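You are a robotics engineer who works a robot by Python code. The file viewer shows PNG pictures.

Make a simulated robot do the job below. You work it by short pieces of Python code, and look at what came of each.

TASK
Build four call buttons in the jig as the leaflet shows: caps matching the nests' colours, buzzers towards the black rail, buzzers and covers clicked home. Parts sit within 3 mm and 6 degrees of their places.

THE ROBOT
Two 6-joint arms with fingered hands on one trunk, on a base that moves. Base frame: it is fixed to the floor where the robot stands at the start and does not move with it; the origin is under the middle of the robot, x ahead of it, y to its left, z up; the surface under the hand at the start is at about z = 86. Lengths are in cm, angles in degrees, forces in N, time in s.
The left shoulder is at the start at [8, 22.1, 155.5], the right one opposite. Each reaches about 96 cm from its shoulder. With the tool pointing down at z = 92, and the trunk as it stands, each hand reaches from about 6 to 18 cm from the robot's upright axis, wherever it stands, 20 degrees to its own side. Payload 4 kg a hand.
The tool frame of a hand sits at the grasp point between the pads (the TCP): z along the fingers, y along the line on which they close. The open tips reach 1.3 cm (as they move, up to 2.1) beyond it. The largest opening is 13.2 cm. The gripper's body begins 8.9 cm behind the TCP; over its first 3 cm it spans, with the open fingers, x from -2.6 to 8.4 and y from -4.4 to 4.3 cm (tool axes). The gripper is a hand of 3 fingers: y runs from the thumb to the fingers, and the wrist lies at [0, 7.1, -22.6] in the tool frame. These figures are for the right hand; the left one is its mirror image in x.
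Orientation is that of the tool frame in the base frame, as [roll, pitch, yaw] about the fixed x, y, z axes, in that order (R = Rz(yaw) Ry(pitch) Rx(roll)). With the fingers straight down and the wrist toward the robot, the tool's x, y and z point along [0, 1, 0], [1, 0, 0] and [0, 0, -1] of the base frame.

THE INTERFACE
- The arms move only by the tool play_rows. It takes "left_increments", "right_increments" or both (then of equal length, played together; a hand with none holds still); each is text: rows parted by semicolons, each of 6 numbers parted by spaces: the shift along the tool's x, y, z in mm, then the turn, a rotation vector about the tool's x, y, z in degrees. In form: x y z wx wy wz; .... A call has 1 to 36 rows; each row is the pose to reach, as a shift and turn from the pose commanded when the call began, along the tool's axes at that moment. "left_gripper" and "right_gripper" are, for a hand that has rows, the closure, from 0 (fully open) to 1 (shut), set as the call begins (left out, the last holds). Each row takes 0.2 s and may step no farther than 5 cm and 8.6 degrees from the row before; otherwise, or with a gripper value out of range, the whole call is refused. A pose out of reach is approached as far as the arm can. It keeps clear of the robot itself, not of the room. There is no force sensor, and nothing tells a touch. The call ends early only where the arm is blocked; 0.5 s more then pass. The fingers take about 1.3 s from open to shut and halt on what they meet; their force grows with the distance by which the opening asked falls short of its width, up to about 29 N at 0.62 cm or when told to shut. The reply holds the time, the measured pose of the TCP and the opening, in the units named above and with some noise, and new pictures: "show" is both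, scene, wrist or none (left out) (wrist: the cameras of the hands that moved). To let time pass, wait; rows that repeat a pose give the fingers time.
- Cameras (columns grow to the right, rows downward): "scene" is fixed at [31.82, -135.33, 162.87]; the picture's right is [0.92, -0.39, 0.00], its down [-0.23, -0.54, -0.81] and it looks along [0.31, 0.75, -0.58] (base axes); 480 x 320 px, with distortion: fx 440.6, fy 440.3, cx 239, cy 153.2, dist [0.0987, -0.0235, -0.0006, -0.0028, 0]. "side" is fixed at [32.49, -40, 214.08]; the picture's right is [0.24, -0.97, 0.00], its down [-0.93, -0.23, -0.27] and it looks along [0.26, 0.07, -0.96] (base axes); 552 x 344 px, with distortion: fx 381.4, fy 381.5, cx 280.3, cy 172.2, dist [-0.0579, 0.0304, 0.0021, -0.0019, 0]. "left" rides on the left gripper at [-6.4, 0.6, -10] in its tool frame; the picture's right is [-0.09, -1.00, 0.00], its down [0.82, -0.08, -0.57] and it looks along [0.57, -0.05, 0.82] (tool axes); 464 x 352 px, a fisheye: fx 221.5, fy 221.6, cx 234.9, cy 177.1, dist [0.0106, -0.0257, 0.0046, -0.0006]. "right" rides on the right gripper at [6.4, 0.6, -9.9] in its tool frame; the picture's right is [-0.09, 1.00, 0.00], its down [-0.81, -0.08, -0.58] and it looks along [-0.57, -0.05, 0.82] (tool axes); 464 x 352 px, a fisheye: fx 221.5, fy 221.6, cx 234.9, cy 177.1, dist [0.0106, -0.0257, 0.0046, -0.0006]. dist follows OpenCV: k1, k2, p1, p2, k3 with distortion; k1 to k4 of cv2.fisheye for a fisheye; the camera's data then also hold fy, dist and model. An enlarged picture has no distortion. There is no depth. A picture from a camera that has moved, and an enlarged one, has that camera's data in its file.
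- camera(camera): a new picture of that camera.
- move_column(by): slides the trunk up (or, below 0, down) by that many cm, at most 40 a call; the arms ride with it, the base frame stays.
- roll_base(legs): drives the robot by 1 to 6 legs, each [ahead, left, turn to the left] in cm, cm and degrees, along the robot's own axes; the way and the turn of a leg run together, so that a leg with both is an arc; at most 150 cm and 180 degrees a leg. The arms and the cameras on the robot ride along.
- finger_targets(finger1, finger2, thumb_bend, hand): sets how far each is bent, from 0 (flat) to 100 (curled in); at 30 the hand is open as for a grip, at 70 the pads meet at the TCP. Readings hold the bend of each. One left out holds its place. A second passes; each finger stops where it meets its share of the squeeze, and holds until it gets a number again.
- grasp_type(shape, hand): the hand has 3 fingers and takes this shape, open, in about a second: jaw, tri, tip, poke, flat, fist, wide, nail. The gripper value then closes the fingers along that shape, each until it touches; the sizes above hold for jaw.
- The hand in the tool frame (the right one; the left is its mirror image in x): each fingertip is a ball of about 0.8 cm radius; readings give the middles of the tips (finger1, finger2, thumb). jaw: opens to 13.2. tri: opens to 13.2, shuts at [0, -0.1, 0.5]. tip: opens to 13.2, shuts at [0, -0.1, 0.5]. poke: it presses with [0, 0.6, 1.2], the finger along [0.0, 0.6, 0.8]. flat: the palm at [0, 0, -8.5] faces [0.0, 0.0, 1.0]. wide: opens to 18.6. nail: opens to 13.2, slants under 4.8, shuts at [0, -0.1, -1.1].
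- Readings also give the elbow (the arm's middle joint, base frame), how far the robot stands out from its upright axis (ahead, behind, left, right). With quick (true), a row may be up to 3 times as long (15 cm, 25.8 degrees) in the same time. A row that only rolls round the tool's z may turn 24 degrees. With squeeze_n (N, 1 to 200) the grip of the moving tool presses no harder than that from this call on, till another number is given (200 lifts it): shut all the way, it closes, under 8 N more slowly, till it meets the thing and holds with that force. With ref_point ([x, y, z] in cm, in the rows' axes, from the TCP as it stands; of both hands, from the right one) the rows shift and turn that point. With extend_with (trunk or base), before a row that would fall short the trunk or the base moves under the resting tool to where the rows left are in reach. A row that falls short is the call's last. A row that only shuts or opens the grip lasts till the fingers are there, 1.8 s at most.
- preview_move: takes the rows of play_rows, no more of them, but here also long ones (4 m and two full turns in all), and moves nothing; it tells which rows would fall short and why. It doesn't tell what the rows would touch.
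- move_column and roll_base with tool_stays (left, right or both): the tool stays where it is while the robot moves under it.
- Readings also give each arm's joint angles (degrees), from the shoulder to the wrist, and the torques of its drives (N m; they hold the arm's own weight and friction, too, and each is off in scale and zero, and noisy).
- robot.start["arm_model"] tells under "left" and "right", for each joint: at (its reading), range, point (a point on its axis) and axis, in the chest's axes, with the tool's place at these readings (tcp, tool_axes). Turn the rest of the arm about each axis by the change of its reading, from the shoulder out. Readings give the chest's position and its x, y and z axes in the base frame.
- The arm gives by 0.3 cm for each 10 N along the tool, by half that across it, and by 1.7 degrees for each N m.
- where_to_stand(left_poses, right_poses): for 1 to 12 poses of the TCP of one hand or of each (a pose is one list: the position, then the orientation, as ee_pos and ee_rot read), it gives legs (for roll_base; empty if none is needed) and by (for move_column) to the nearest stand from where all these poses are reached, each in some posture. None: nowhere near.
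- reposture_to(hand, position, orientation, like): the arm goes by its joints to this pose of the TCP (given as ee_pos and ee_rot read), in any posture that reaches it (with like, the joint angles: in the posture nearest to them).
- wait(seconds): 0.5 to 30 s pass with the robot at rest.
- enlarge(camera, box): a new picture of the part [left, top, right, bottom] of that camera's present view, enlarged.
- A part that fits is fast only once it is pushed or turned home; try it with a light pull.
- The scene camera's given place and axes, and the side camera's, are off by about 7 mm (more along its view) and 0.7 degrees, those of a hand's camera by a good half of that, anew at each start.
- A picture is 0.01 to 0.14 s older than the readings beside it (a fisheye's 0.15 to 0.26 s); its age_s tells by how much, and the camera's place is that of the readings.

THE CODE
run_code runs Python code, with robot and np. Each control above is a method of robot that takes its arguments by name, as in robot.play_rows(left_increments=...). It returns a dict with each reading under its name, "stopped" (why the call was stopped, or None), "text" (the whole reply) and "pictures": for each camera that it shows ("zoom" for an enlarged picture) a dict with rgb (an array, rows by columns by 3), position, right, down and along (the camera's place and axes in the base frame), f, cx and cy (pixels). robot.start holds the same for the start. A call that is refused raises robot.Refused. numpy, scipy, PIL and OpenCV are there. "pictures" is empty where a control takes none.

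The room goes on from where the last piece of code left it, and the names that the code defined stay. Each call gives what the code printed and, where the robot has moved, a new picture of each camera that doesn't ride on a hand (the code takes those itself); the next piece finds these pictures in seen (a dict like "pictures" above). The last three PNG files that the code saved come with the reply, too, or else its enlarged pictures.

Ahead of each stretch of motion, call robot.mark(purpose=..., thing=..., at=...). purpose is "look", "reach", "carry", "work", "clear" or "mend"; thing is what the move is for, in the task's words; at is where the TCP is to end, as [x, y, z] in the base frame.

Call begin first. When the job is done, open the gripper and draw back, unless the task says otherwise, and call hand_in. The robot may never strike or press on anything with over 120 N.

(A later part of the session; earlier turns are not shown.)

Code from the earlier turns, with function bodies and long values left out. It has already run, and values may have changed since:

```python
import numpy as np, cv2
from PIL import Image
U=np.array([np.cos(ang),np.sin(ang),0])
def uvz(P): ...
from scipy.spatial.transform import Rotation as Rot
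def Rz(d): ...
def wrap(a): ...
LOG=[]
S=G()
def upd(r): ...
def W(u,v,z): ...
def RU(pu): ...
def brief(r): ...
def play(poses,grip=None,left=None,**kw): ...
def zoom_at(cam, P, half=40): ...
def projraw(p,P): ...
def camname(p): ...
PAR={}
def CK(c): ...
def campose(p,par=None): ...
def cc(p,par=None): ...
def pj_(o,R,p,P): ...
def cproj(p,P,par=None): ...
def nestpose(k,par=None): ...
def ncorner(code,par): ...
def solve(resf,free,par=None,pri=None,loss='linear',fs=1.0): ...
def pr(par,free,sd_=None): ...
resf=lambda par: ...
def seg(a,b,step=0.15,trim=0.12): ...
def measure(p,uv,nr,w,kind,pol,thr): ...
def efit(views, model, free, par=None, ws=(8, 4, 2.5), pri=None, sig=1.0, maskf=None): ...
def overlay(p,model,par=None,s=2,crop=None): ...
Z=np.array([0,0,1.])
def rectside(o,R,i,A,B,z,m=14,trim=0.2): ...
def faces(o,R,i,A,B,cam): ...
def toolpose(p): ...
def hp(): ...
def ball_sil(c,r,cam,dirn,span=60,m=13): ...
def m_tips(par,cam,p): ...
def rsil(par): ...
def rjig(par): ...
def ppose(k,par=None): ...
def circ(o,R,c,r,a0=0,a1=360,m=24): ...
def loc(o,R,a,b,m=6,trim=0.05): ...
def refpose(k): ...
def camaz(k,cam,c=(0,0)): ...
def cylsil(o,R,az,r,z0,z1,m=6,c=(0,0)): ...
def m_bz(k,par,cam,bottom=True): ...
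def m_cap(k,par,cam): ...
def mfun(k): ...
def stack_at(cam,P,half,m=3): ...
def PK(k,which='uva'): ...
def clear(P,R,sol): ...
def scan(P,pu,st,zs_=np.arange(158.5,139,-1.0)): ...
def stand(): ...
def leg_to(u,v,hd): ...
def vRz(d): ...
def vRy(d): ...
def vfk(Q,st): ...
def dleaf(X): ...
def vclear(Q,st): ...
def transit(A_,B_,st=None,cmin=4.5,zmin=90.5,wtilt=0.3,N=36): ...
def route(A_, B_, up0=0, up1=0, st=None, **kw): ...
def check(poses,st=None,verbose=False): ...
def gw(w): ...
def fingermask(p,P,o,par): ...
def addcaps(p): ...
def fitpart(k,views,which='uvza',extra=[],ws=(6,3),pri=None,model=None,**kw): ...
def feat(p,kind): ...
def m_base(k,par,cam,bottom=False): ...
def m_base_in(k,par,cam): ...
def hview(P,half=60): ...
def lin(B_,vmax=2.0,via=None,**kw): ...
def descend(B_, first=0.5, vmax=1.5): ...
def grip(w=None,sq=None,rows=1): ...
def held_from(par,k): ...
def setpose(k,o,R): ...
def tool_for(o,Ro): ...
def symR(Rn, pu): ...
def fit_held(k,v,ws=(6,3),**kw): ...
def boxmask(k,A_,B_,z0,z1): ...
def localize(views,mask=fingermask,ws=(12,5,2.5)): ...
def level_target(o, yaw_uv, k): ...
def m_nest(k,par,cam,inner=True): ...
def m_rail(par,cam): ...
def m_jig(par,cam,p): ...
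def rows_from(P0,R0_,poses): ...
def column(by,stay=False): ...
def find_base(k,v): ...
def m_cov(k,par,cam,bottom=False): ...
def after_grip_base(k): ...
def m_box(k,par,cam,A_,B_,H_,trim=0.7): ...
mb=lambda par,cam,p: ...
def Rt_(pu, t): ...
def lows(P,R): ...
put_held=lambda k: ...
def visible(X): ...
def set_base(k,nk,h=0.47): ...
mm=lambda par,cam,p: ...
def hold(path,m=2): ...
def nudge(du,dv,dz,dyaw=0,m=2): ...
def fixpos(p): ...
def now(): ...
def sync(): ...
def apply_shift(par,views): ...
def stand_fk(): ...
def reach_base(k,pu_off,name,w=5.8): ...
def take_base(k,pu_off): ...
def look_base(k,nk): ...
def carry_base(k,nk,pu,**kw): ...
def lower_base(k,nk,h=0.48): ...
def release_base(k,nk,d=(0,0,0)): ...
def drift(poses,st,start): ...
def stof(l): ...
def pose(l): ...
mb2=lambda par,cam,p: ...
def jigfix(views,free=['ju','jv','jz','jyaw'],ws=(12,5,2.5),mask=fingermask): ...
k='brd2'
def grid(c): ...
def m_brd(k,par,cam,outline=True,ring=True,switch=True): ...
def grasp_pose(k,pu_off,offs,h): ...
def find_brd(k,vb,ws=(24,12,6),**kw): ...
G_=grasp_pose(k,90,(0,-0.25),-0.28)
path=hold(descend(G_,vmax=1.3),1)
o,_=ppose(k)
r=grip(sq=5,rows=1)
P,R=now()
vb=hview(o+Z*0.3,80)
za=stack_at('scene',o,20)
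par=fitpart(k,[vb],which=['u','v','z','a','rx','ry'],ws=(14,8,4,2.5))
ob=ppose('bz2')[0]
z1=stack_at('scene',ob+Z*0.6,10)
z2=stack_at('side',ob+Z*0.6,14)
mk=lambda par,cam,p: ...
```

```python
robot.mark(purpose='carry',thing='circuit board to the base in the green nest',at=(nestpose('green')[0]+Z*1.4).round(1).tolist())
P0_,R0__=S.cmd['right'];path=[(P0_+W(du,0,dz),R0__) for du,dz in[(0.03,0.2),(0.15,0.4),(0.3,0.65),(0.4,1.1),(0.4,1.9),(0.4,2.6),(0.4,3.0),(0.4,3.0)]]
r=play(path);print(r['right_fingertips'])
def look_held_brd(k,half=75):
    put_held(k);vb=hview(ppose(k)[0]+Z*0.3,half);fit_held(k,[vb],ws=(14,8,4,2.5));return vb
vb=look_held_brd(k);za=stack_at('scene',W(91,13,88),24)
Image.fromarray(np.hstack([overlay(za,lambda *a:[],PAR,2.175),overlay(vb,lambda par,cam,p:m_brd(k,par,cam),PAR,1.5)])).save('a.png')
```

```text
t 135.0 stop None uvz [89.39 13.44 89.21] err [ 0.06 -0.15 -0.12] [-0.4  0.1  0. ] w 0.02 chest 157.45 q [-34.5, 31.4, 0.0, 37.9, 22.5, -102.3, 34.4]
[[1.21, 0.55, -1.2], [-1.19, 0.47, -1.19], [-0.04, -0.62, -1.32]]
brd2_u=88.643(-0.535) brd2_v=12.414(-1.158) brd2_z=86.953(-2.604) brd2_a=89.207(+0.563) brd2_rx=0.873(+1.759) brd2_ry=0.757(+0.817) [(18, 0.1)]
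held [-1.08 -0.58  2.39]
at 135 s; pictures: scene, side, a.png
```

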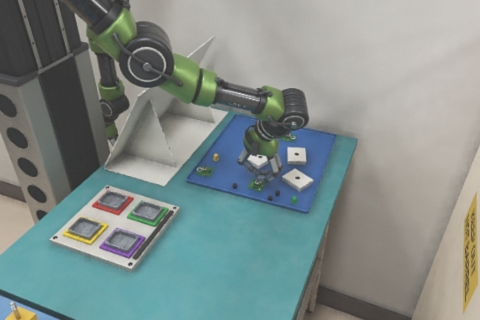

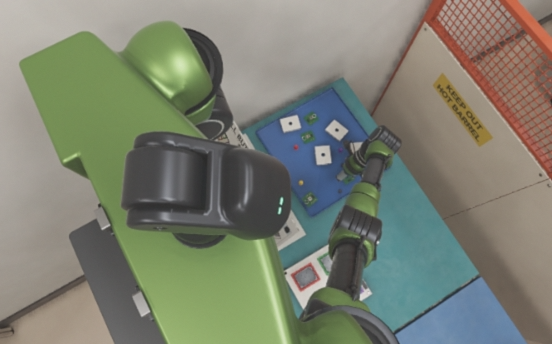

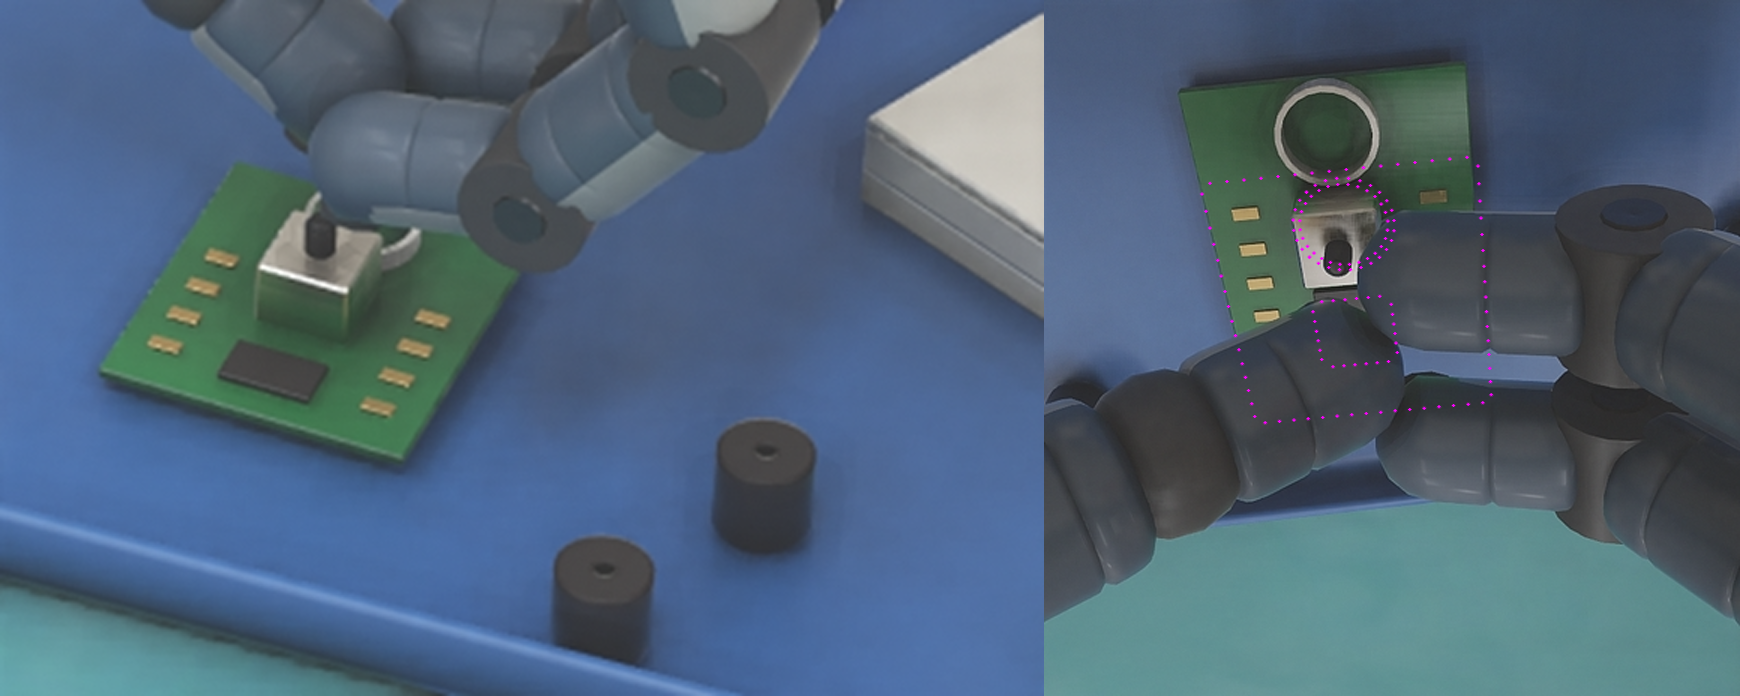

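```python
robot.mark(purpose='mend',thing='circuit board, gripped anew',at=ppose(k)[0].round(1).tolist())
PAR.update({k+'_u':88.75,k+'_v':13.58,k+'_z':86.56,k+'_a':88.5,k+'_rx':0.,k+'_ry':0.})
find_brd(k,[vb],ws=(16,8));o,_=ppose(k)
G_=grasp_pose(k,90,(-0.2,-0.17),1.0);path=hold(lin(G_,vmax=0.8),2);r=play(path,grip=gw(3.8),squeeze_n=10);print(r['right_fingertips'])
vb=hview(o+Z*0.3,70);find_brd(k,[vb],ws=(12,6));P,R=now();print('board in tool',(R.T@(ppose(k)[0]-P)).round(2))
G_=grasp_pose(k,90,(-0.2,-0.17),-0.2);path=hold(lin(G_,vmax=0.7),2);r=play(path)
P,R=now();o,_=ppose(k);vb=hview(o+Z*0.3,80);za=stack_at('scene',o+U*1.5,20)
par=fitpart(k,[vb],ws=(8,4,2.5));print('board in tool',(R.T@(ppose(k,par)[0]-P)).round(2),r['right_joint torques'])
Image.fromarray(np.hstack([overlay(za,lambda *a:[],PAR,2.175),overlay(vb,lambda par,cam,p:m_brd(k,par,cam),par,1.5)])).save('a.png')
```

```text
brd2_u=88.561(-0.189) brd2_v=13.657(+0.077) brd2_a=88.558(+0.058) [(36, 1.01)]
brd2_u=88.582(+0.021) brd2_v=13.658(+0.001) brd2_z=86.672(+0.112) brd2_a=89.031(+0.473) [(96, 0.07)]
t 136.3 stop None uvz [88.93 13.84 87.5 ] err [ 0.12 -0.14 -0.17] [ 0.1 -0.1  0.1] w 3.77 chest 157.45 q [-35.1, 34.5, 0.0, 29.0, 22.5, -97.1, 32.0]
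[[1.25, 2.68, -0.99], [-1.2, 2.68, -1.05], [-0.01, -2.78, -1.2]]
brd2_u=88.569(-0.013) brd2_v=13.572(-0.086) brd2_a=88.717(-0.313) [(55, 1.08)]
brd2_u=88.557(-0.011) brd2_v=13.500(-0.072) brd2_z=86.553(-0.120) brd2_a=89.048(+0.331) [(129, 0.1)]
board in tool [-0.36 -0.19  1.12]
t 137.6 stop None uvz [88.96 13.77 86.35] err [ 0.21 -0.11 -0.  ] [ 0.1 -0.1 -0.1] w 3.78 chest 157.45 q [-34.8, 39.9, 0.0, 16.1, 22.2, -90.2, 29.0]
brd2_u=88.486(-0.071) brd2_v=13.577(+0.077) brd2_z=86.543(-0.009) brd2_a=88.997(-0.052) [(123, 0.09)]
board in tool [-0.13 -0.24 -0.19] [0.14, 17.98, -0.39, 4.47, 0.24, -0.34, -0.01]
at 138 s; pictures: scene, side, a.png
```

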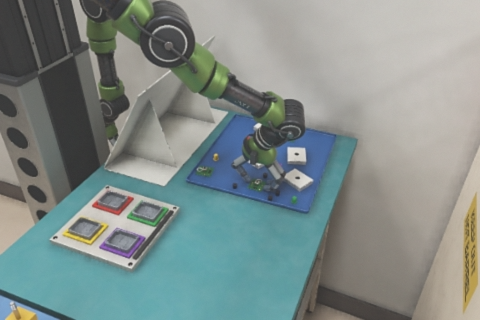

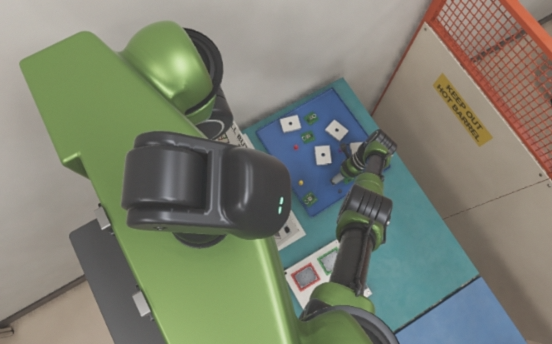

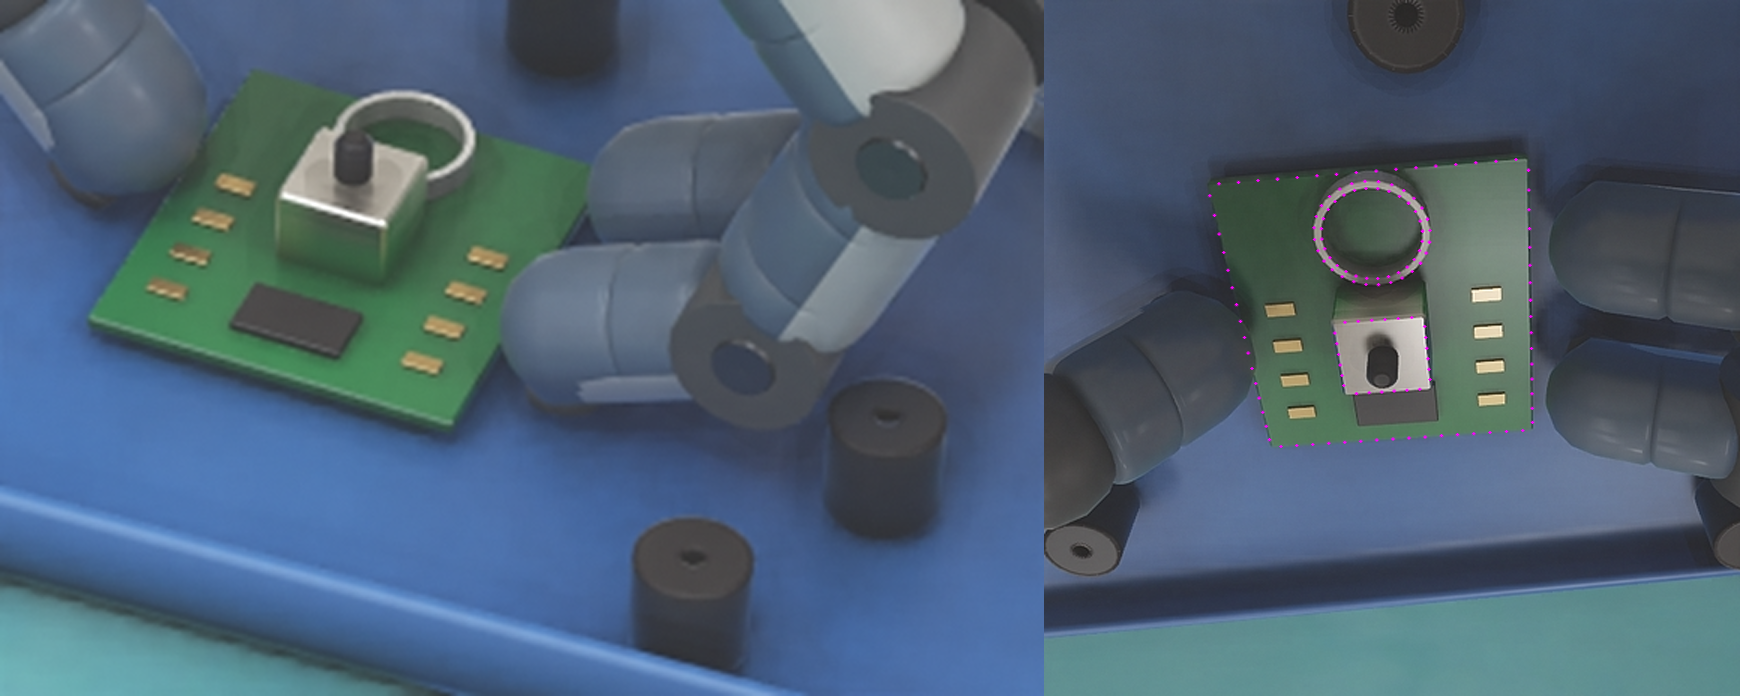

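```python
import inspect
from PIL import Image
print(S.cmd['right'][0], uvz(S.cmd['right'][0]))
print({k:S.r[k] for k in S.r if k not in('text','pictures') and 'left' not in k})
o,_=ppose('brd2')
a=hview(o,90);b=stack_at('scene',o,30);c=stack_at('side',o,35)
Image.fromarray(a['rgb']).save('/tmp/a.png');Image.fromarray(b['rgb']).save('/tmp/b.png');Image.fromarray(c['rgb']).save('/tmp/c.png')
print(a['rgb'].shape)
print({k:round(v,3) for k,v in PAR.items() if '_' not in k})
```

```text
[ 71.77374743 -53.93763964  86.35254051] [88.73065906 13.69707752 86.35254051]
{'stopped': None, 'time_s': 137.6, 'right_ee_pos': [71.98, -54.05, 86.35], 'right_ee_rot': [180.0, -0.1, 43.3], 'right_width': 3.78, 'right_shape': 'nail', 'right_bend': [62.0, 63.0, 48.0], 'right_fingertips': [[1.25, 2.68, -0.99], [-1.2, 2.68, -1.05], [-0.01, -2.78, -1.2]], 'right_joint angles': [-34.8, 39.9, 0.0, 16.1, 22.2, -90.2, 29.0], 'right_joint torques': [0.14, 17.98, -0.39, 4.47, 0.24, -0.34, -0.01], 'right_elbow': [50.88, -54.22, 131.26], "right joints allow a turn about the tool's z of": [130.0, 0.0], 'robot x, y, heading': [34.38, -28.41, -45.5], 'stands out': [58.3, 29.0, 30.3, 31.9], 'chest position': [34.79, -28.06, 157.45], 'chest axes': [[0.6995, -0.7147, -0.0009], [0.7147, 0.6995, -0.001], [0.0014, 0.0001, 1.0]]}
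(464, 464, 3)
{'side0': np.float64(-0.2), 'side1': np.float64(-0.388), 'side2': np.float64(-0.952), 'side3': np.float64(0.072), 'side4': np.float64(-0.061), 'side5': np.float64(-0.04), 'scene0': np.float64(0.371), 'scene1': np.float64(-0.343), 'scene2': np.float64(-0.435), 'scene3': np.float64(-0.418), 'scene4': np.float64(0.064), 'scene5': np.float64(-0.373), 'hand0': np.float64(0.21), 'hand1': np.float64(0.248), 'hand2': np.float64(-0.357), 'hand3': 0.16, 'hand4': 0.25, 'hand5': -0.28, 'ju': np.float64(63.531), 'jv': np.float64(-13.063), 'jz': np.float64(87.392), 'jyaw': np.float64(0.129), 'du': np.float64(5.024), 'dv': np.float64(5.123), 'nA': np.float64(3.874), 'nB': np.float64(3.167), 'nh': np.float64(0.58), 'na': np.float64(3.089), 'nb': np.float64(2.384), 'nh2': np.float64(0.359), 'rb': np.float64(0.87), 'tz': 86.45, 'bA': 3.0, 'bB': 2.3, 'bh': 1.45, 'ba': 2.81, 'bb': 2.115, 'cA': 3.25, 'cB': 2.55, 'ch': 1.2, 'cr': 0.66, 'pA': 2.18, 'pB': 1.995, 'pt': 0.16, 'sw': 0.572, 'sh': 1.05, 'ro': 0.728, 'ri': 0.635, 'rh': 0.46, 'rx': 1.46, 'zr': 0.595, 'zh': 1.11, 'kr': 0.56, 'kf': 0.72, 'kfh': 0.15, 'kh': 1.56, 'sth': 1.55}
at 138 s; pictures: a.png, b.png, c.png
```

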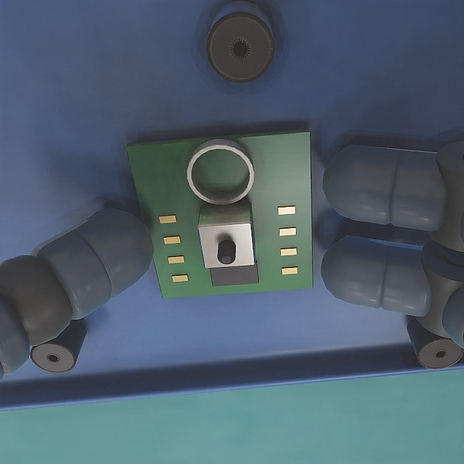

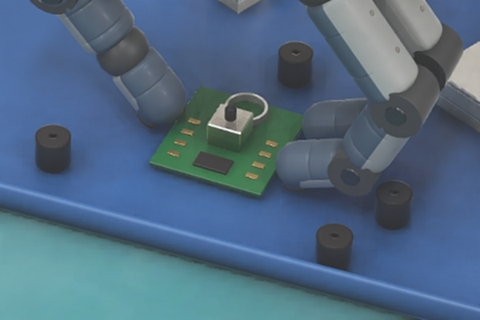

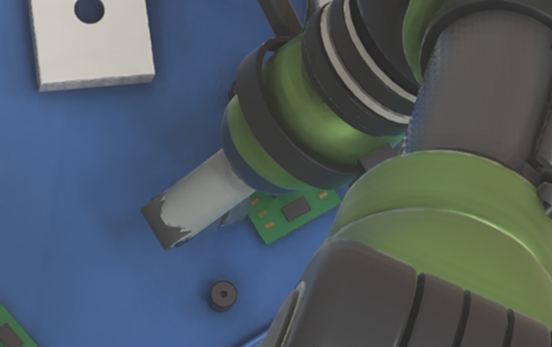

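```python
robot.mark(purpose='mend',thing='board',at=list(map(float,S.cmd['right'][0])))
r=grip(sq=10)
print(r['right_ee_pos'],r['right_width'],r['right_bend'])
o,_=ppose('brd2')
a=hview(o,90);b=stack_at('scene',o,22)
Image.fromarray(a['rgb']).save('/tmp/a.png');Image.fromarray(b['rgb']).save('/tmp/b.png')
```

```text
t 139.3 stop None uvz [88.79 13.71 86.41] err [ 0.05 -0.03  0.06] [ 0.1 -0.  -0.1] w 1.37 chest 157.47 q [-34.8, 39.9, 0.0, 16.3, 22.3, -90.4, 29.0]
tips [[1.17, 1.37, -1.09], [-1.27, 1.37, -1.09], [0.0, -1.36, -1.33]]
[71.82, -53.97, 86.41] 1.37 [72.0, 72.0, 52.0]
at 139 s; pictures: scene, side, a.png, b.png
```

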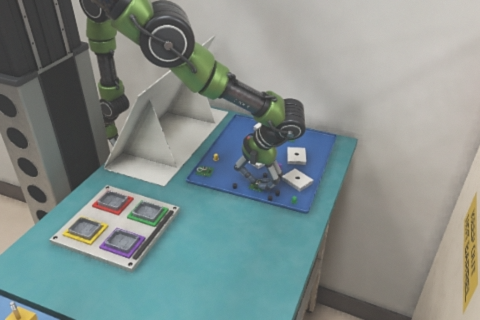

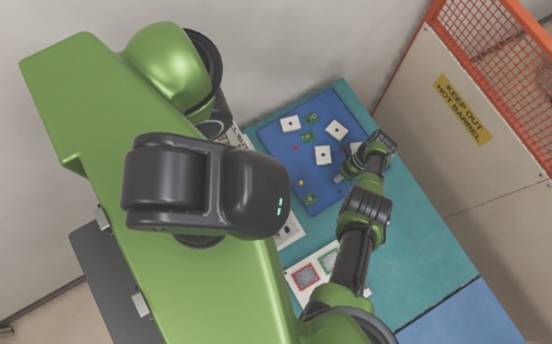

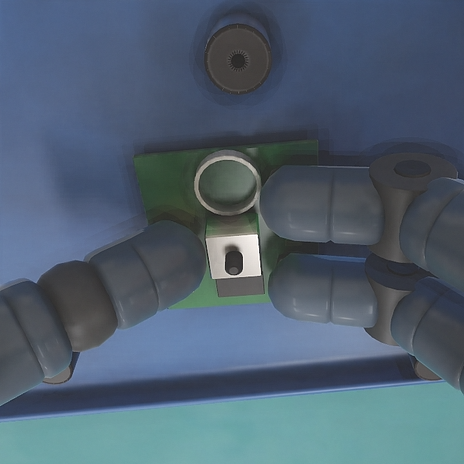

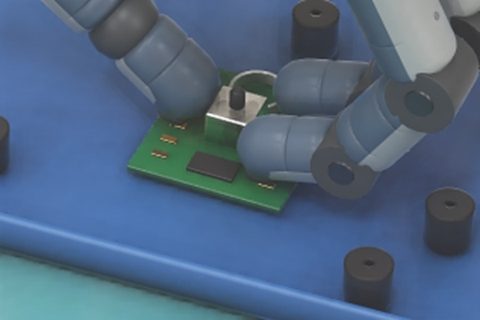

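```python
a=hview(o,60);b=stack_at('scene',o,16,m=5)
k='brd2'
print({x:round(PAR[x],2) for x in PAR if x.startswith('brd2')})
par=fitpart(k,[a,b],which=['u','v','z','a','rx','ry'],ws=(24,14,8,4,2.5),pri={k+'_rx':(0,10),k+'_ry':(0,10)})
mod=lambda par,cam,p:m_brd(k,par,cam)
Image.fromarray(overlay(a,mod,par,2)).save('/tmp/a.png');Image.fromarray(overlay(b,mod,par,2)).save('/tmp/b.png')
print(held_from(par,k))
```

```text
{'brd2_u': np.float64(88.56), 'brd2_v': np.float64(13.5), 'brd2_z': np.float64(86.55), 'brd2_a': np.float64(89.05), 'brd2_rx': 0.0, 'brd2_ry': 0.0}
brd2_u=88.771(+0.214) brd2_v=13.591(+0.091) brd2_z=86.615(+0.063) brd2_a=89.385(+0.337) brd2_rx=-0.342(-0.342) brd2_ry=-0.302(-0.302) [(64, 0.12), (25, 0.23)]
(array([-0.10584505,  0.04172687, -0.26267159]), array([[ 0.99995623, -0.00755062, -0.00552427],
       [-0.00760311, -0.99992557, -0.00954225],
       [-0.0054518 ,  0.00958383, -0.99993921]]))
at 139 s; pictures: a.png, b.png
```

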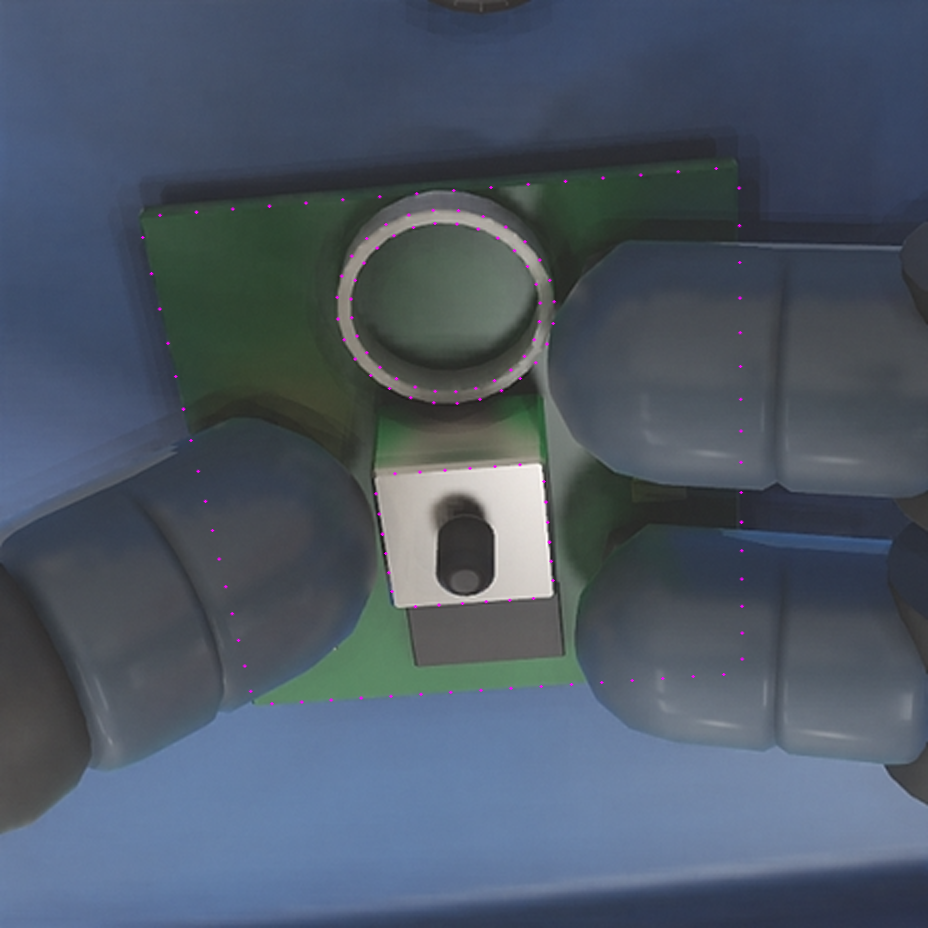

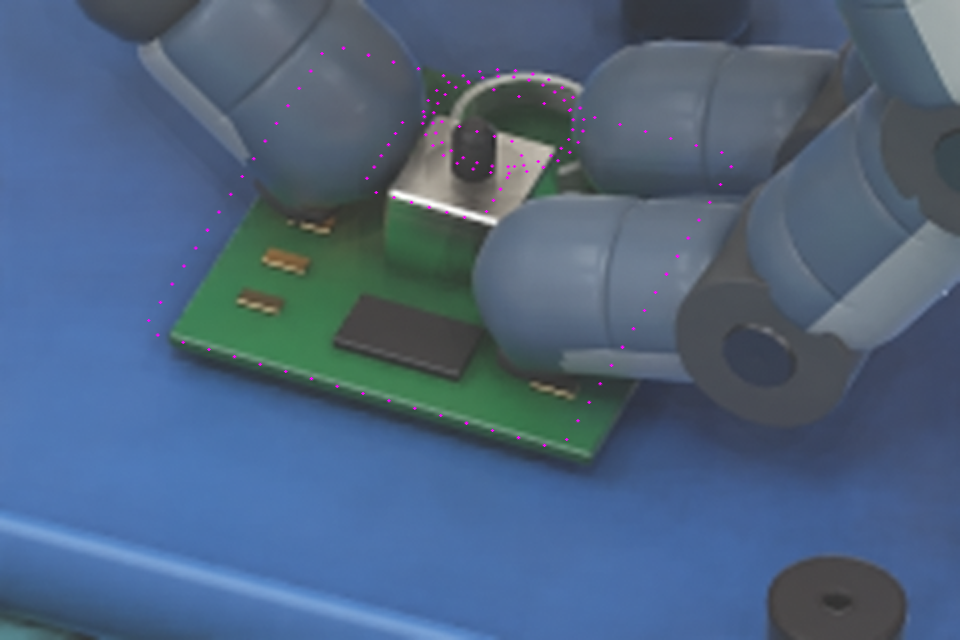

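```python
PAR.update(par);S.held=held_from(par,'brd2');h0=S.held
P,R=S.cmd['right']
robot.mark(purpose='carry',thing='board',at=list(map(float,P+Z*1.6)))
r=play(hold([(P+Z*d,R) for d in(0.3,0.9,1.6)],2))
print(r['right_fingertips'],r['right_bend'])
a=hview(o+Z*0.8,75);b=stack_at('scene',o+Z*0.8,20,m=5)
Image.fromarray(a['rgb']).save('/tmp/a.png');Image.fromarray(b['rgb']).save('/tmp/b.png')
```

```text
t 140.5 stop None uvz [88.88 13.82 87.95] err [ 0.2  -0.02 -0.  ] [ 0.1 -0.1 -0.1] w 0.5 chest 157.45 q [-34.8, 33.6, 0.0, 31.2, 22.5, -98.3, 32.4]
[[1.11, 1.18, -1.12], [-1.19, 0.81, -1.2], [-0.06, -0.99, -1.2]] [73.0, 75.0, 57.0]
at 141 s; pictures: scene, side, a.png, b.png
```

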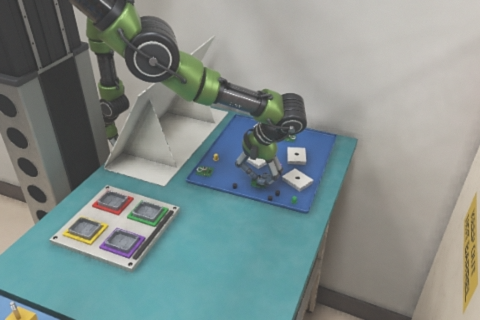

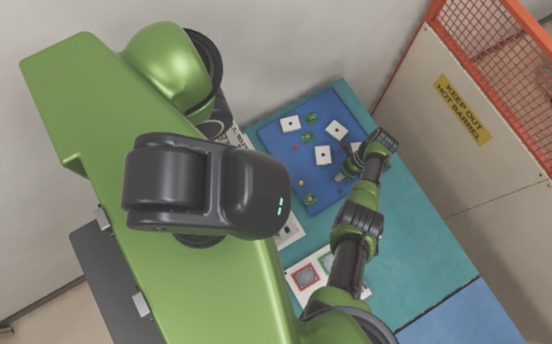

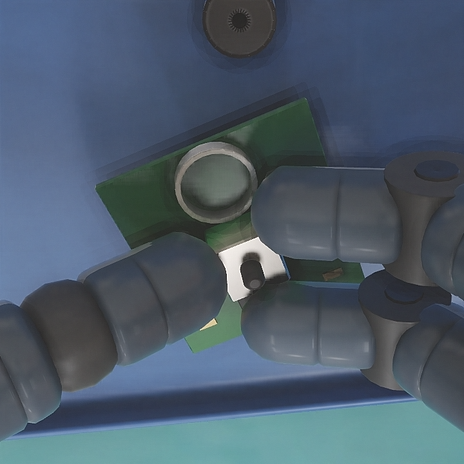

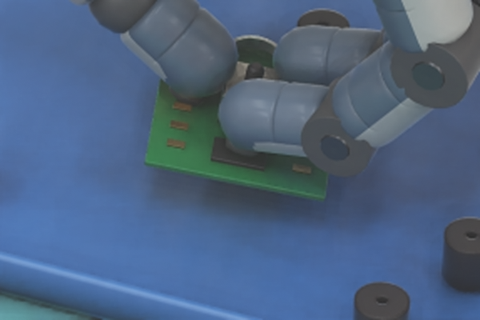

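```python
put_held('brd2');PAR['brd2_a']+=18
a=hview(ppose('brd2')[0],70)
par=fitpart(k,[a],which=['u','v','z','a','rx','ry'],ws=(30,20,14,8,4,2.5),pri={k+'_rx':(0,10),k+'_ry':(0,10)})
Image.fromarray(overlay(a,mod,par,2)).save('/tmp/a.png');Image.fromarray(overlay(b,mod,par,2)).save('/tmp/b.png')
print(held_from(par,k))
h=held_from(par,k)
for t in S.r['right_fingertips']: print((h[1].T@(np.array(t)-h[0])).round(2))
```

```text
brd2_u=88.945(+0.175) brd2_v=13.760(+0.170) brd2_z=87.981(-0.234) brd2_a=107.184(-0.212) brd2_rx=7.331(+7.859) brd2_ry=-4.350(-4.048) [(52, 0.17)]
(array([ 0.06689238,  0.21363126, -0.02868058]), array([[ 0.94861469, -0.31479387, -0.03217112],
       [-0.30724319, -0.94061572,  0.14437345],
       [-0.07570853, -0.12707042, -0.98900017]]))
[ 0.78 -1.1   1.19]
[-1.29 -0.02  1.28]
[0.34 1.32 0.99]
at 141 s; pictures: a.png, b.png
```

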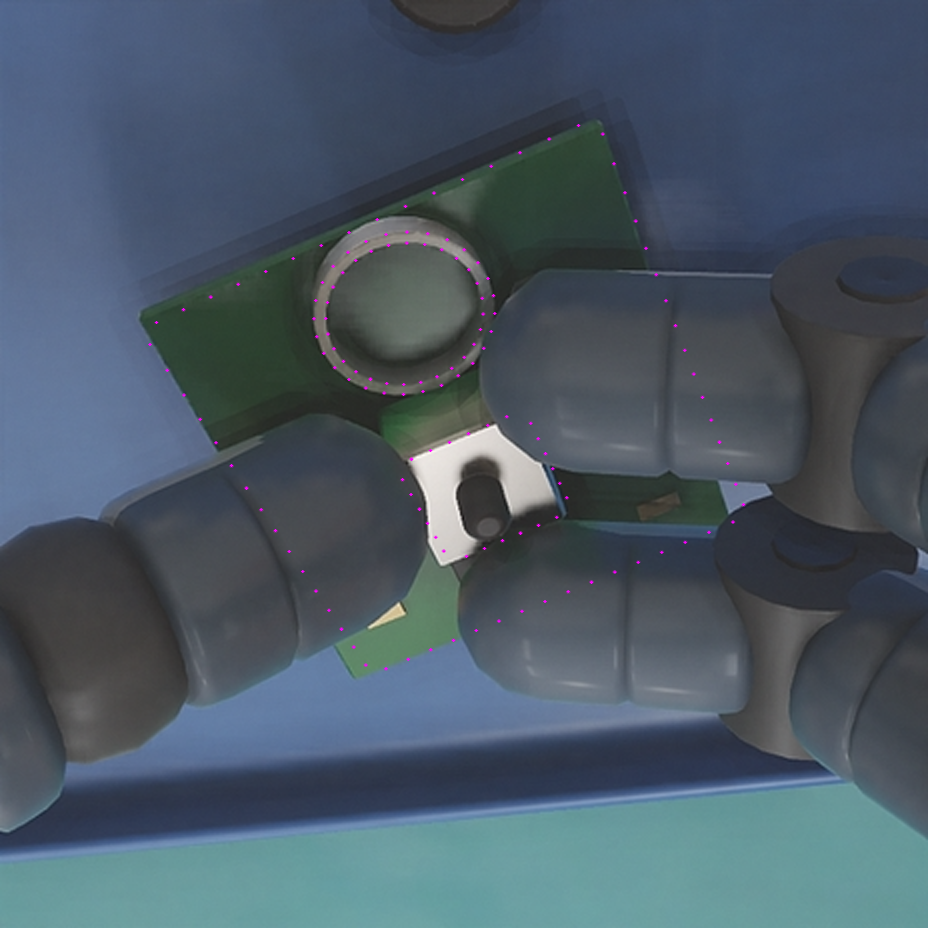

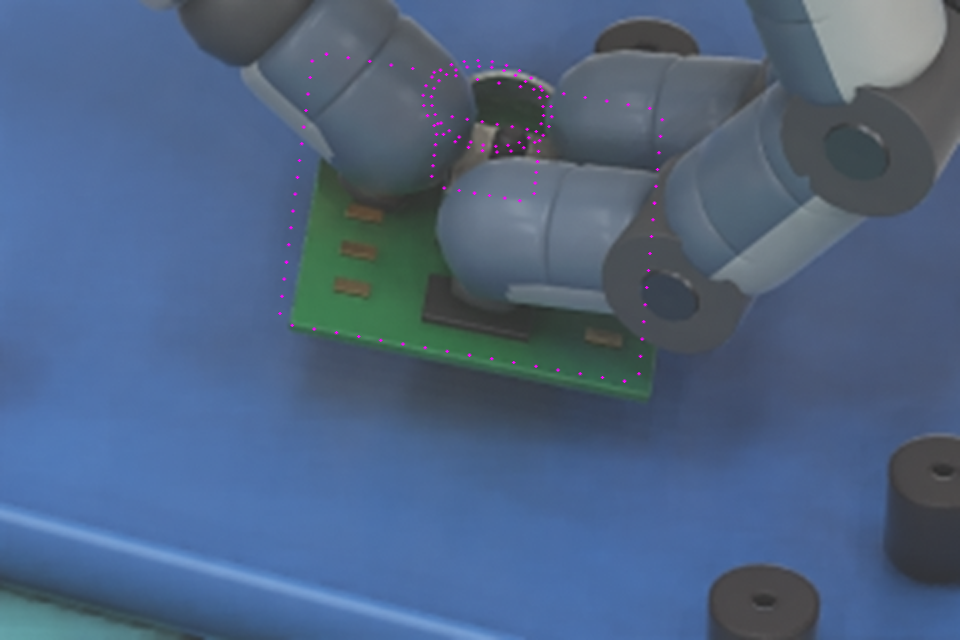

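```python
PAR.update(par);S.held=held_from(par,k);h1=S.held
r=upd(robot.wait(seconds=2));print(r['right_fingertips'],r['right_bend'],r['right_width'])
a=hview(ppose('brd2')[0],70)
par=fitpart(k,[a],which=['u','v','z','a','rx','ry'],ws=(8,4,2.5),pri={k+'_rx':(0,10),k+'_ry':(0,10)})
h=held_from(par,k);print(h[0].round(3),h1[0].round(3),np.degrees(Rot.from_matrix(h[1]@h1[1].T).as_rotvec()).round(2))
for t in S.r['right_fingertips']: print((h[1].T@(np.array(t)-h[0])).round(2))
```

```text
[[1.19, 1.08, -1.13], [-1.24, 0.83, -1.13], [-0.06, -0.99, -1.2]] [73.0, 74.0, 57.0] 0.42
brd2_u=88.908(-0.038) brd2_v=13.766(+0.006) brd2_z=87.947(-0.034) brd2_a=107.773(+0.589) brd2_rx=9.060(+1.729) brd2_ry=-5.254(-0.905) [(46, 0.22)]
[0.072 0.176 0.005] [ 0.067  0.214 -0.029] [ 1.91  0.32 -0.58]
[ 0.88 -1.03  1.24]
[-1.34 -0.01  1.28]
[0.35 1.32 0.98]
at 143 s; pictures: scene, side, 1012_zoom.png
```

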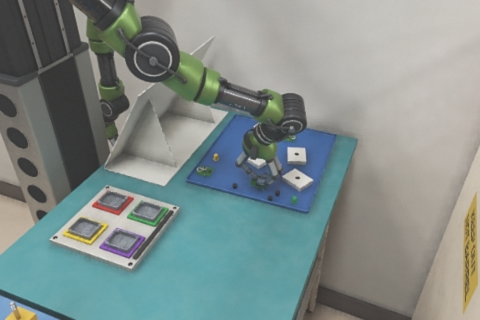

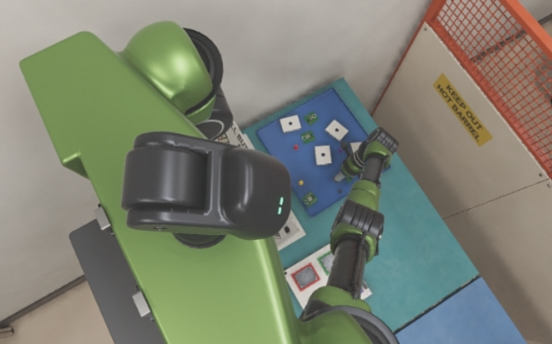

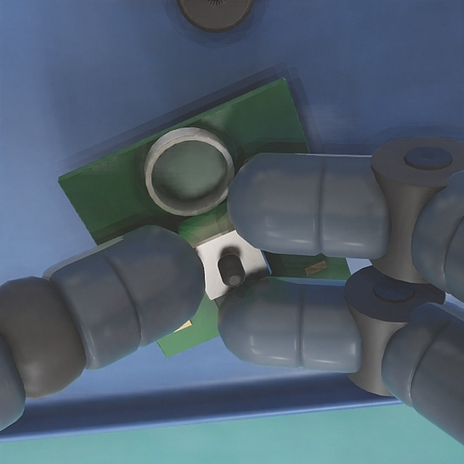

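```python
def held_meas(k,ws=(8,4,2.5),half=70,sd=10,show=True):
    put_held(k);a=hview(ppose(k)[0],half)
    par=fitpart(k,[a],which=['u','v','z','a','rx','ry'],ws=ws,pri={k+'_rx':(PAR[k+'_rx'],sd),k+'_ry':(PAR[k+'_ry'],sd)});PAR.update(par)
    h0=S.held;S.held=h=held_from(par,k)
    print('held',h[0].round(3),'change',(h[0]-h0[0]).round(3),np.degrees(Rot.from_matrix(h[1]@h0[1].T).as_rotvec()).round(2))
    print('balls in part',[(h[1].T@(np.array(t)-h[0])).round(2).tolist() for t in S.r['right_fingertips']])
    if show: Image.fromarray(overlay(a,lambda par,cam,p:mfun(k)(k,par,cam),PAR,2)).save('/tmp/a.png')
    return a
PAR.update(par);S.held=held_from(par,k)
r=play([S.cmd['right']]*3,squeeze_n=3);print(r['right_fingertips'],r['right_bend'])
a=held_meas('brd2')
r=upd(robot.wait(seconds=1.5));print(r['right_fingertips'],r['right_bend'],r['right_width'])
a=held_meas('brd2')
```

```text
t 143.3 stop None uvz [88.89 13.83 87.94] err [ 0.21 -0.02 -0.01] [ 0.1 -0.  -0.1] w 0.31 chest 157.45 q [-34.8, 33.7, 0.0, 31.2, 22.5, -98.3, 32.4]
[[1.19, 1.08, -1.13], [-1.16, 0.76, -1.16], [-0.05, -1.08, -1.21]] [73.0, 75.0, 57.0]
brd2_u=88.600(-0.307) brd2_v=13.670(-0.096) brd2_z=87.729(-0.218) brd2_a=106.868(-0.489) brd2_rx=21.481(+12.401) brd2_ry=-4.338(+0.883) [(46, 0.08)]
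held [-0.029 -0.13   0.223] change [-0.102 -0.305  0.218] [11.5  -4.72  0.26]
balls in part [[0.91, -0.94, 1.75], [-1.24, 0.06, 1.57], [0.37, 1.37, 0.98]]
[[1.19, 1.08, -1.13], [-1.16, 0.76, -1.16], [0.01, -1.04, -1.3]] [73.0, 75.0, 57.0] 0.39
brd2_u=88.600(+0.000) brd2_v=13.667(-0.003) brd2_z=87.729(-0.001) brd2_a=107.453(+1.390) brd2_rx=22.367(+0.857) brd2_ry=-4.313(-0.126) [(55, 0.08)]
held [-0.033 -0.13   0.224] change [-0.003  0.     0.001] [ 0.84 -0.3  -0.62]
balls in part [[0.9, -0.92, 1.77], [-1.24, 0.09, 1.56], [0.43, 1.36, 1.06]]
at 145 s; pictures: scene, side, a.png
```

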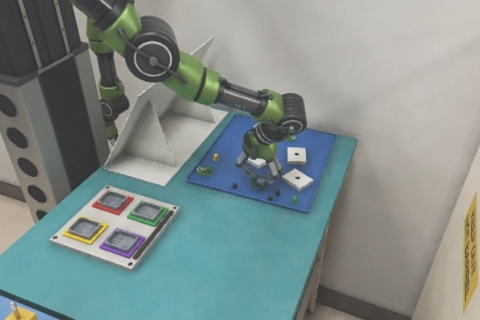

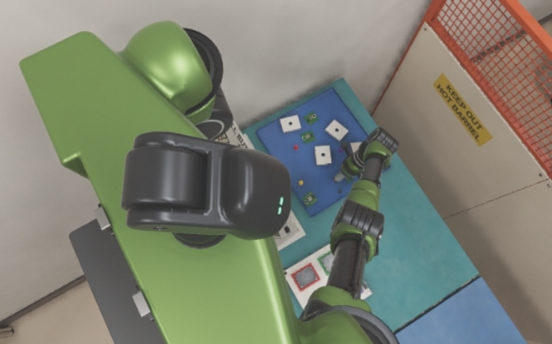

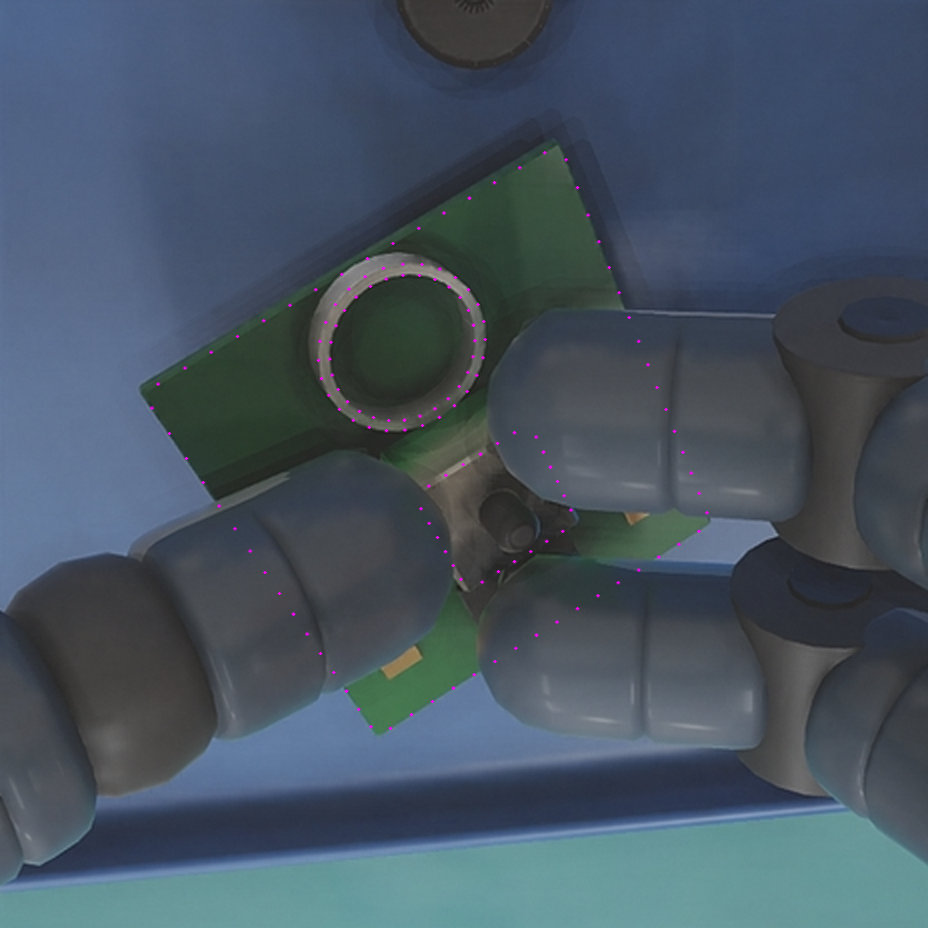

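```python
print(type(LOG),len(LOG));print(type(LOG[0]))
last=None
for r in LOG:
    try:
        key=(r['right_shape'],tuple(r['right_bend']))
        if key!=last: print(r['time_s'],r['right_shape'],r['right_bend'],r['right_width'],r['right_fingertips'],uvz(np.array(r['right_ee_pos'])).round(1))
        last=key
    except Exception as e: print('x',e);break
```

```text
<class 'list'> 62
<class 'dict'>
3.0 jaw [30.0, 30.0, 30.0] 13.19 [[1.2, 7.47, 0.46], [-1.14, 7.41, 0.5], [0.04, -7.52, 0.34]] [ 59.7 -28.3  94.1]
22.7 jaw [53.0, 53.0, 52.0] 5.78 [[1.14, 3.74, 0.59], [-1.14, 3.62, 0.54], [0.02, -3.86, 0.48]] [73.5 36.2 91.7]
24.3 jaw [53.0, 53.0, 53.0] 5.68 [[1.14, 3.74, 0.59], [-1.14, 3.62, 0.54], [-0.04, -3.75, 0.36]] [74.  36.2 88. ]
25.7 jaw [57.0, 57.0, 58.0] 4.27 [[1.19, 2.99, 0.52], [-1.17, 3.0, 0.5], [0.03, -2.77, 0.4]] [73.9 36.2 88. ]
32.7 jaw [57.0, 57.0, 57.0] 4.21 [[1.19, 2.94, 0.46], [-1.24, 2.89, 0.53], [-0.07, -2.9, 0.38]] [ 68.8 -18.2  89.3]
34.1 jaw [53.0, 53.0, 53.0] 5.47 [[1.2, 3.57, 0.42], [-1.14, 3.58, 0.46], [-0.05, -3.58, 0.46]] [ 68.7 -18.1  89.2]
41.5 jaw [49.0, 49.0, 49.0] 6.86 [[1.21, 4.18, 0.53], [-1.22, 4.17, 0.48], [0.02, -4.48, 0.39]] [96.  39.1 97.4]
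45.3 jaw [53.0, 53.0, 53.0] 5.6 [[1.17, 3.53, 0.54], [-1.22, 3.6, 0.55], [0.04, -3.66, 0.43]] [96.1 38.8 88.2]
51.4 jaw [72.0, 72.0, 71.0] 0.03 [[1.18, 0.31, 0.47], [-1.25, 0.32, 0.34], [0.04, -0.42, 0.35]] [ 58.5 -17.7  91.7]
55.8 tip [32.0, 32.0, 30.0] 13.1 [[1.23, 7.08, 0.59], [-1.21, 7.01, 0.59], [0.02, -6.89, 0.67]] [ 58.5 -23.5  99.9]
63.5 tip [52.0, 52.0, 52.0] 5.99 [[1.19, 3.75, 0.45], [-1.2, 3.88, 0.49], [-0.01, -3.9, 0.38]] [ 76.6 -13.4  92.8]
66.8 fingers [56.0, 52.0, 62.0] 4.46 [[1.15, 3.11, 0.69], [-1.2, 3.88, 0.49], [0.07, -2.74, 0.59]] [ 77.1 -13.4  88.3]
75.5 fingers [50.0, 52.0, 52.0] 6.69 [[1.2, 4.08, 0.49], [-1.2, 3.88, 0.49], [0.0, -4.03, 0.57]] [92.2 -9.6 88.7]
79.0 tip [52.0, 52.0, 52.0] 6.01 [[1.17, 3.82, 0.48], [-1.2, 3.88, 0.49], [0.03, -3.87, 0.37]] [ 91.9 -10.   90.3]
81.6 tip [57.0, 57.0, 57.0] 4.2 [[1.2, 2.9, 0.52], [-1.23, 2.92, 0.51], [-0.01, -2.92, 0.42]] [91.6 -9.9 87.4]
87.8 tip [53.0, 53.0, 53.0] 5.59 [[1.16, 3.61, 0.57], [-1.22, 3.55, 0.52], [-0.01, -3.59, 0.37]] [68.4 -7.7 89.3]
91.0 tip [52.0, 52.0, 53.0] 5.75 [[1.15, 3.65, 0.47], [-1.22, 3.75, 0.53], [0.05, -3.79, 0.45]] [79.8 15.7 90.5]
93.5 tip [57.0, 57.0, 58.0] 4.2 [[1.17, 2.99, 0.58], [-1.21, 3.04, 0.44], [0.01, -2.79, 0.33]] [79.9 15.4 88. ]
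99.9 tip [53.0, 53.0, 53.0] 5.59 [[1.16, 3.68, 0.49], [-1.21, 3.62, 0.48], [-0.03, -3.71, 0.38]] [58.6 -7.6 89.2]
104.6 tip [52.0, 52.0, 52.0] 5.8 [[1.16, 3.68, 0.49], [-1.24, 3.66, 0.48], [0.0, -3.71, 0.35]] [74.  26.2 90.6]
107.2 tip [57.0, 57.0, 58.0] 4.2 [[1.17, 2.89, 0.55], [-1.13, 2.84, 0.52], [0.06, -2.9, 0.43]] [74.3 25.9 88.1]
112.5 tip [72.0, 72.0, 70.0] 0.01 [[1.2, 0.39, 0.38], [-1.18, 0.43, 0.45], [0.06, -0.3, 0.23]] [ 58.7 -18.2  91.5]
114.8 tip [53.0, 53.0, 53.0] 5.63 [[1.19, 3.75, 0.62], [-1.19, 3.54, 0.56], [-0.03, -3.75, 0.39]] [ 61.  -18.1  91.3]
117.4 tip [57.0, 57.0, 57.0] 4.19 [[1.21, 2.87, 0.5], [-1.19, 2.97, 0.48], [-0.04, -2.95, 0.38]] [ 61.1 -18.   89.6]
121.0 tip [58.0, 58.0, 57.0] 4.17 [[1.21, 2.87, 0.5], [-1.23, 2.77, 0.54], [-0.04, -2.95, 0.38]] [ 58.1 -17.9  89.4]
121.7 tip [57.0, 57.0, 57.0] 4.18 [[1.21, 2.87, 0.5], [-1.14, 2.95, 0.57], [-0.04, -2.95, 0.38]] [ 58.1 -18.   89.4]
123.2 tip [53.0, 53.0, 54.0] 5.49 [[1.16, 3.59, 0.43], [-1.2, 3.58, 0.49], [0.01, -3.63, 0.39]] [ 58.  -18.1  89.2]
125.2 nail [31.0, 31.0, 26.0] 13.18 [[1.18, 7.33, 0.63], [-1.24, 7.19, 0.64], [-0.07, -7.47, 0.46]] [ 59.4 -18.   92.6]
130.0 nail [60.0, 60.0, 48.0] 4.64 [[1.2, 3.04, -1.12], [-1.24, 3.08, -1.12], [0.03, -3.19, -1.19]] [88.9 13.8 90.1]
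131.5 nail [60.0, 59.0, 48.0] 4.66 [[1.2, 3.04, -1.12], [-1.24, 3.08, -1.12], [0.03, -3.19, -1.19]] [88.9 13.6 86.3]
132.7 nail [65.0, 66.0, 48.0] 2.88 [[1.17, 2.3, -1.13], [-1.14, 2.32, -1.13], [0.0, -2.18, -1.18]] [89.  13.6 86.3]
135.0 nail [76.0, 76.0, 60.0] 0.02 [[1.21, 0.55, -1.2], [-1.19, 0.47, -1.19], [-0.04, -0.62, -1.32]] [89.4 13.4 89.2]
136.3 nail [62.0, 63.0, 48.0] 3.77 [[1.25, 2.68, -0.99], [-1.2, 2.68, -1.05], [-0.01, -2.78, -1.2]] [88.9 13.8 87.5]
139.3 nail [72.0, 72.0, 52.0] 1.37 [[1.17, 1.37, -1.09], [-1.27, 1.37, -1.09], [0.0, -1.36, -1.33]] [88.8 13.7 86.4]
140.5 nail [73.0, 75.0, 57.0] 0.5 [[1.11, 1.18, -1.12], [-1.19, 0.81, -1.2], [-0.06, -0.99, -1.2]] [88.9 13.8 88. ]
142.5 nail [73.0, 74.0, 57.0] 0.42 [[1.19, 1.08, -1.13], [-1.24, 0.83, -1.13], [-0.06, -0.99, -1.2]] [88.9 13.8 88. ]
143.3 nail [73.0, 75.0, 57.0] 0.31 [[1.19, 1.08, -1.13], [-1.16, 0.76, -1.16], [-0.05, -1.08, -1.21]] [88.9 13.8 87.9]
at 145 s; pictures: none, as the robot has not moved
```

```python
P,R=S.cmd['right'];Pd=np.r_[P[:2],86.7]
robot.mark(purpose='mend',thing='board',at=list(map(float,Pd)))
r=play([(P+(Pd-P)*f,R) for f in(0.3,0.7,1.0)])
r=play([(Pd,R)]*2+[(Pd+Z*0.3,R)],grip=gw(2.6),squeeze_n=5);print(r['right_fingertips'],r['right_bend'])
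PAR.update({'brd2_z':86.6,'brd2_rx':0,'brd2_ry':0,'brd2_u':88.9,'brd2_v':13.75})
a=hview(ppose(k)[0],75)
par=fitpart(k,[a],ws=(30,20,14,8,4,2.5));PAR.update(par)
Image.fromarray(overlay(a,mod,par,2)).save('/tmp/a.png')
```

```text
t 145.9 stop None uvz [88.98 13.75 86.82] err [ 0.22 -0.14  0.12] [ 0.1 -0.1 -0. ] w 0.52 chest 157.46 q [-34.8, 37.1, 0.0, 22.5, 22.3, -93.4, 30.3]
t 147.8 stop None uvz [88.84 13.72 86.93] err [ 0.1  -0.06 -0.07] [ 0.1 -0.1 -0.1] w 2.57 chest 157.46 q [-34.8, 36.0, 0.0, 25.1, 22.3, -94.8, 30.9]
[[1.18, 2.1, -1.06], [-1.15, 2.17, -1.08], [0.02, -2.19, -1.23]] [68.0, 68.0, 48.0]
brd2_u=88.947(+0.047) brd2_v=13.708(-0.042) brd2_z=86.799(+0.199) brd2_a=108.749(+1.296) [(98, 0.13)]
at 148 s; pictures: scene, side, a.png
```

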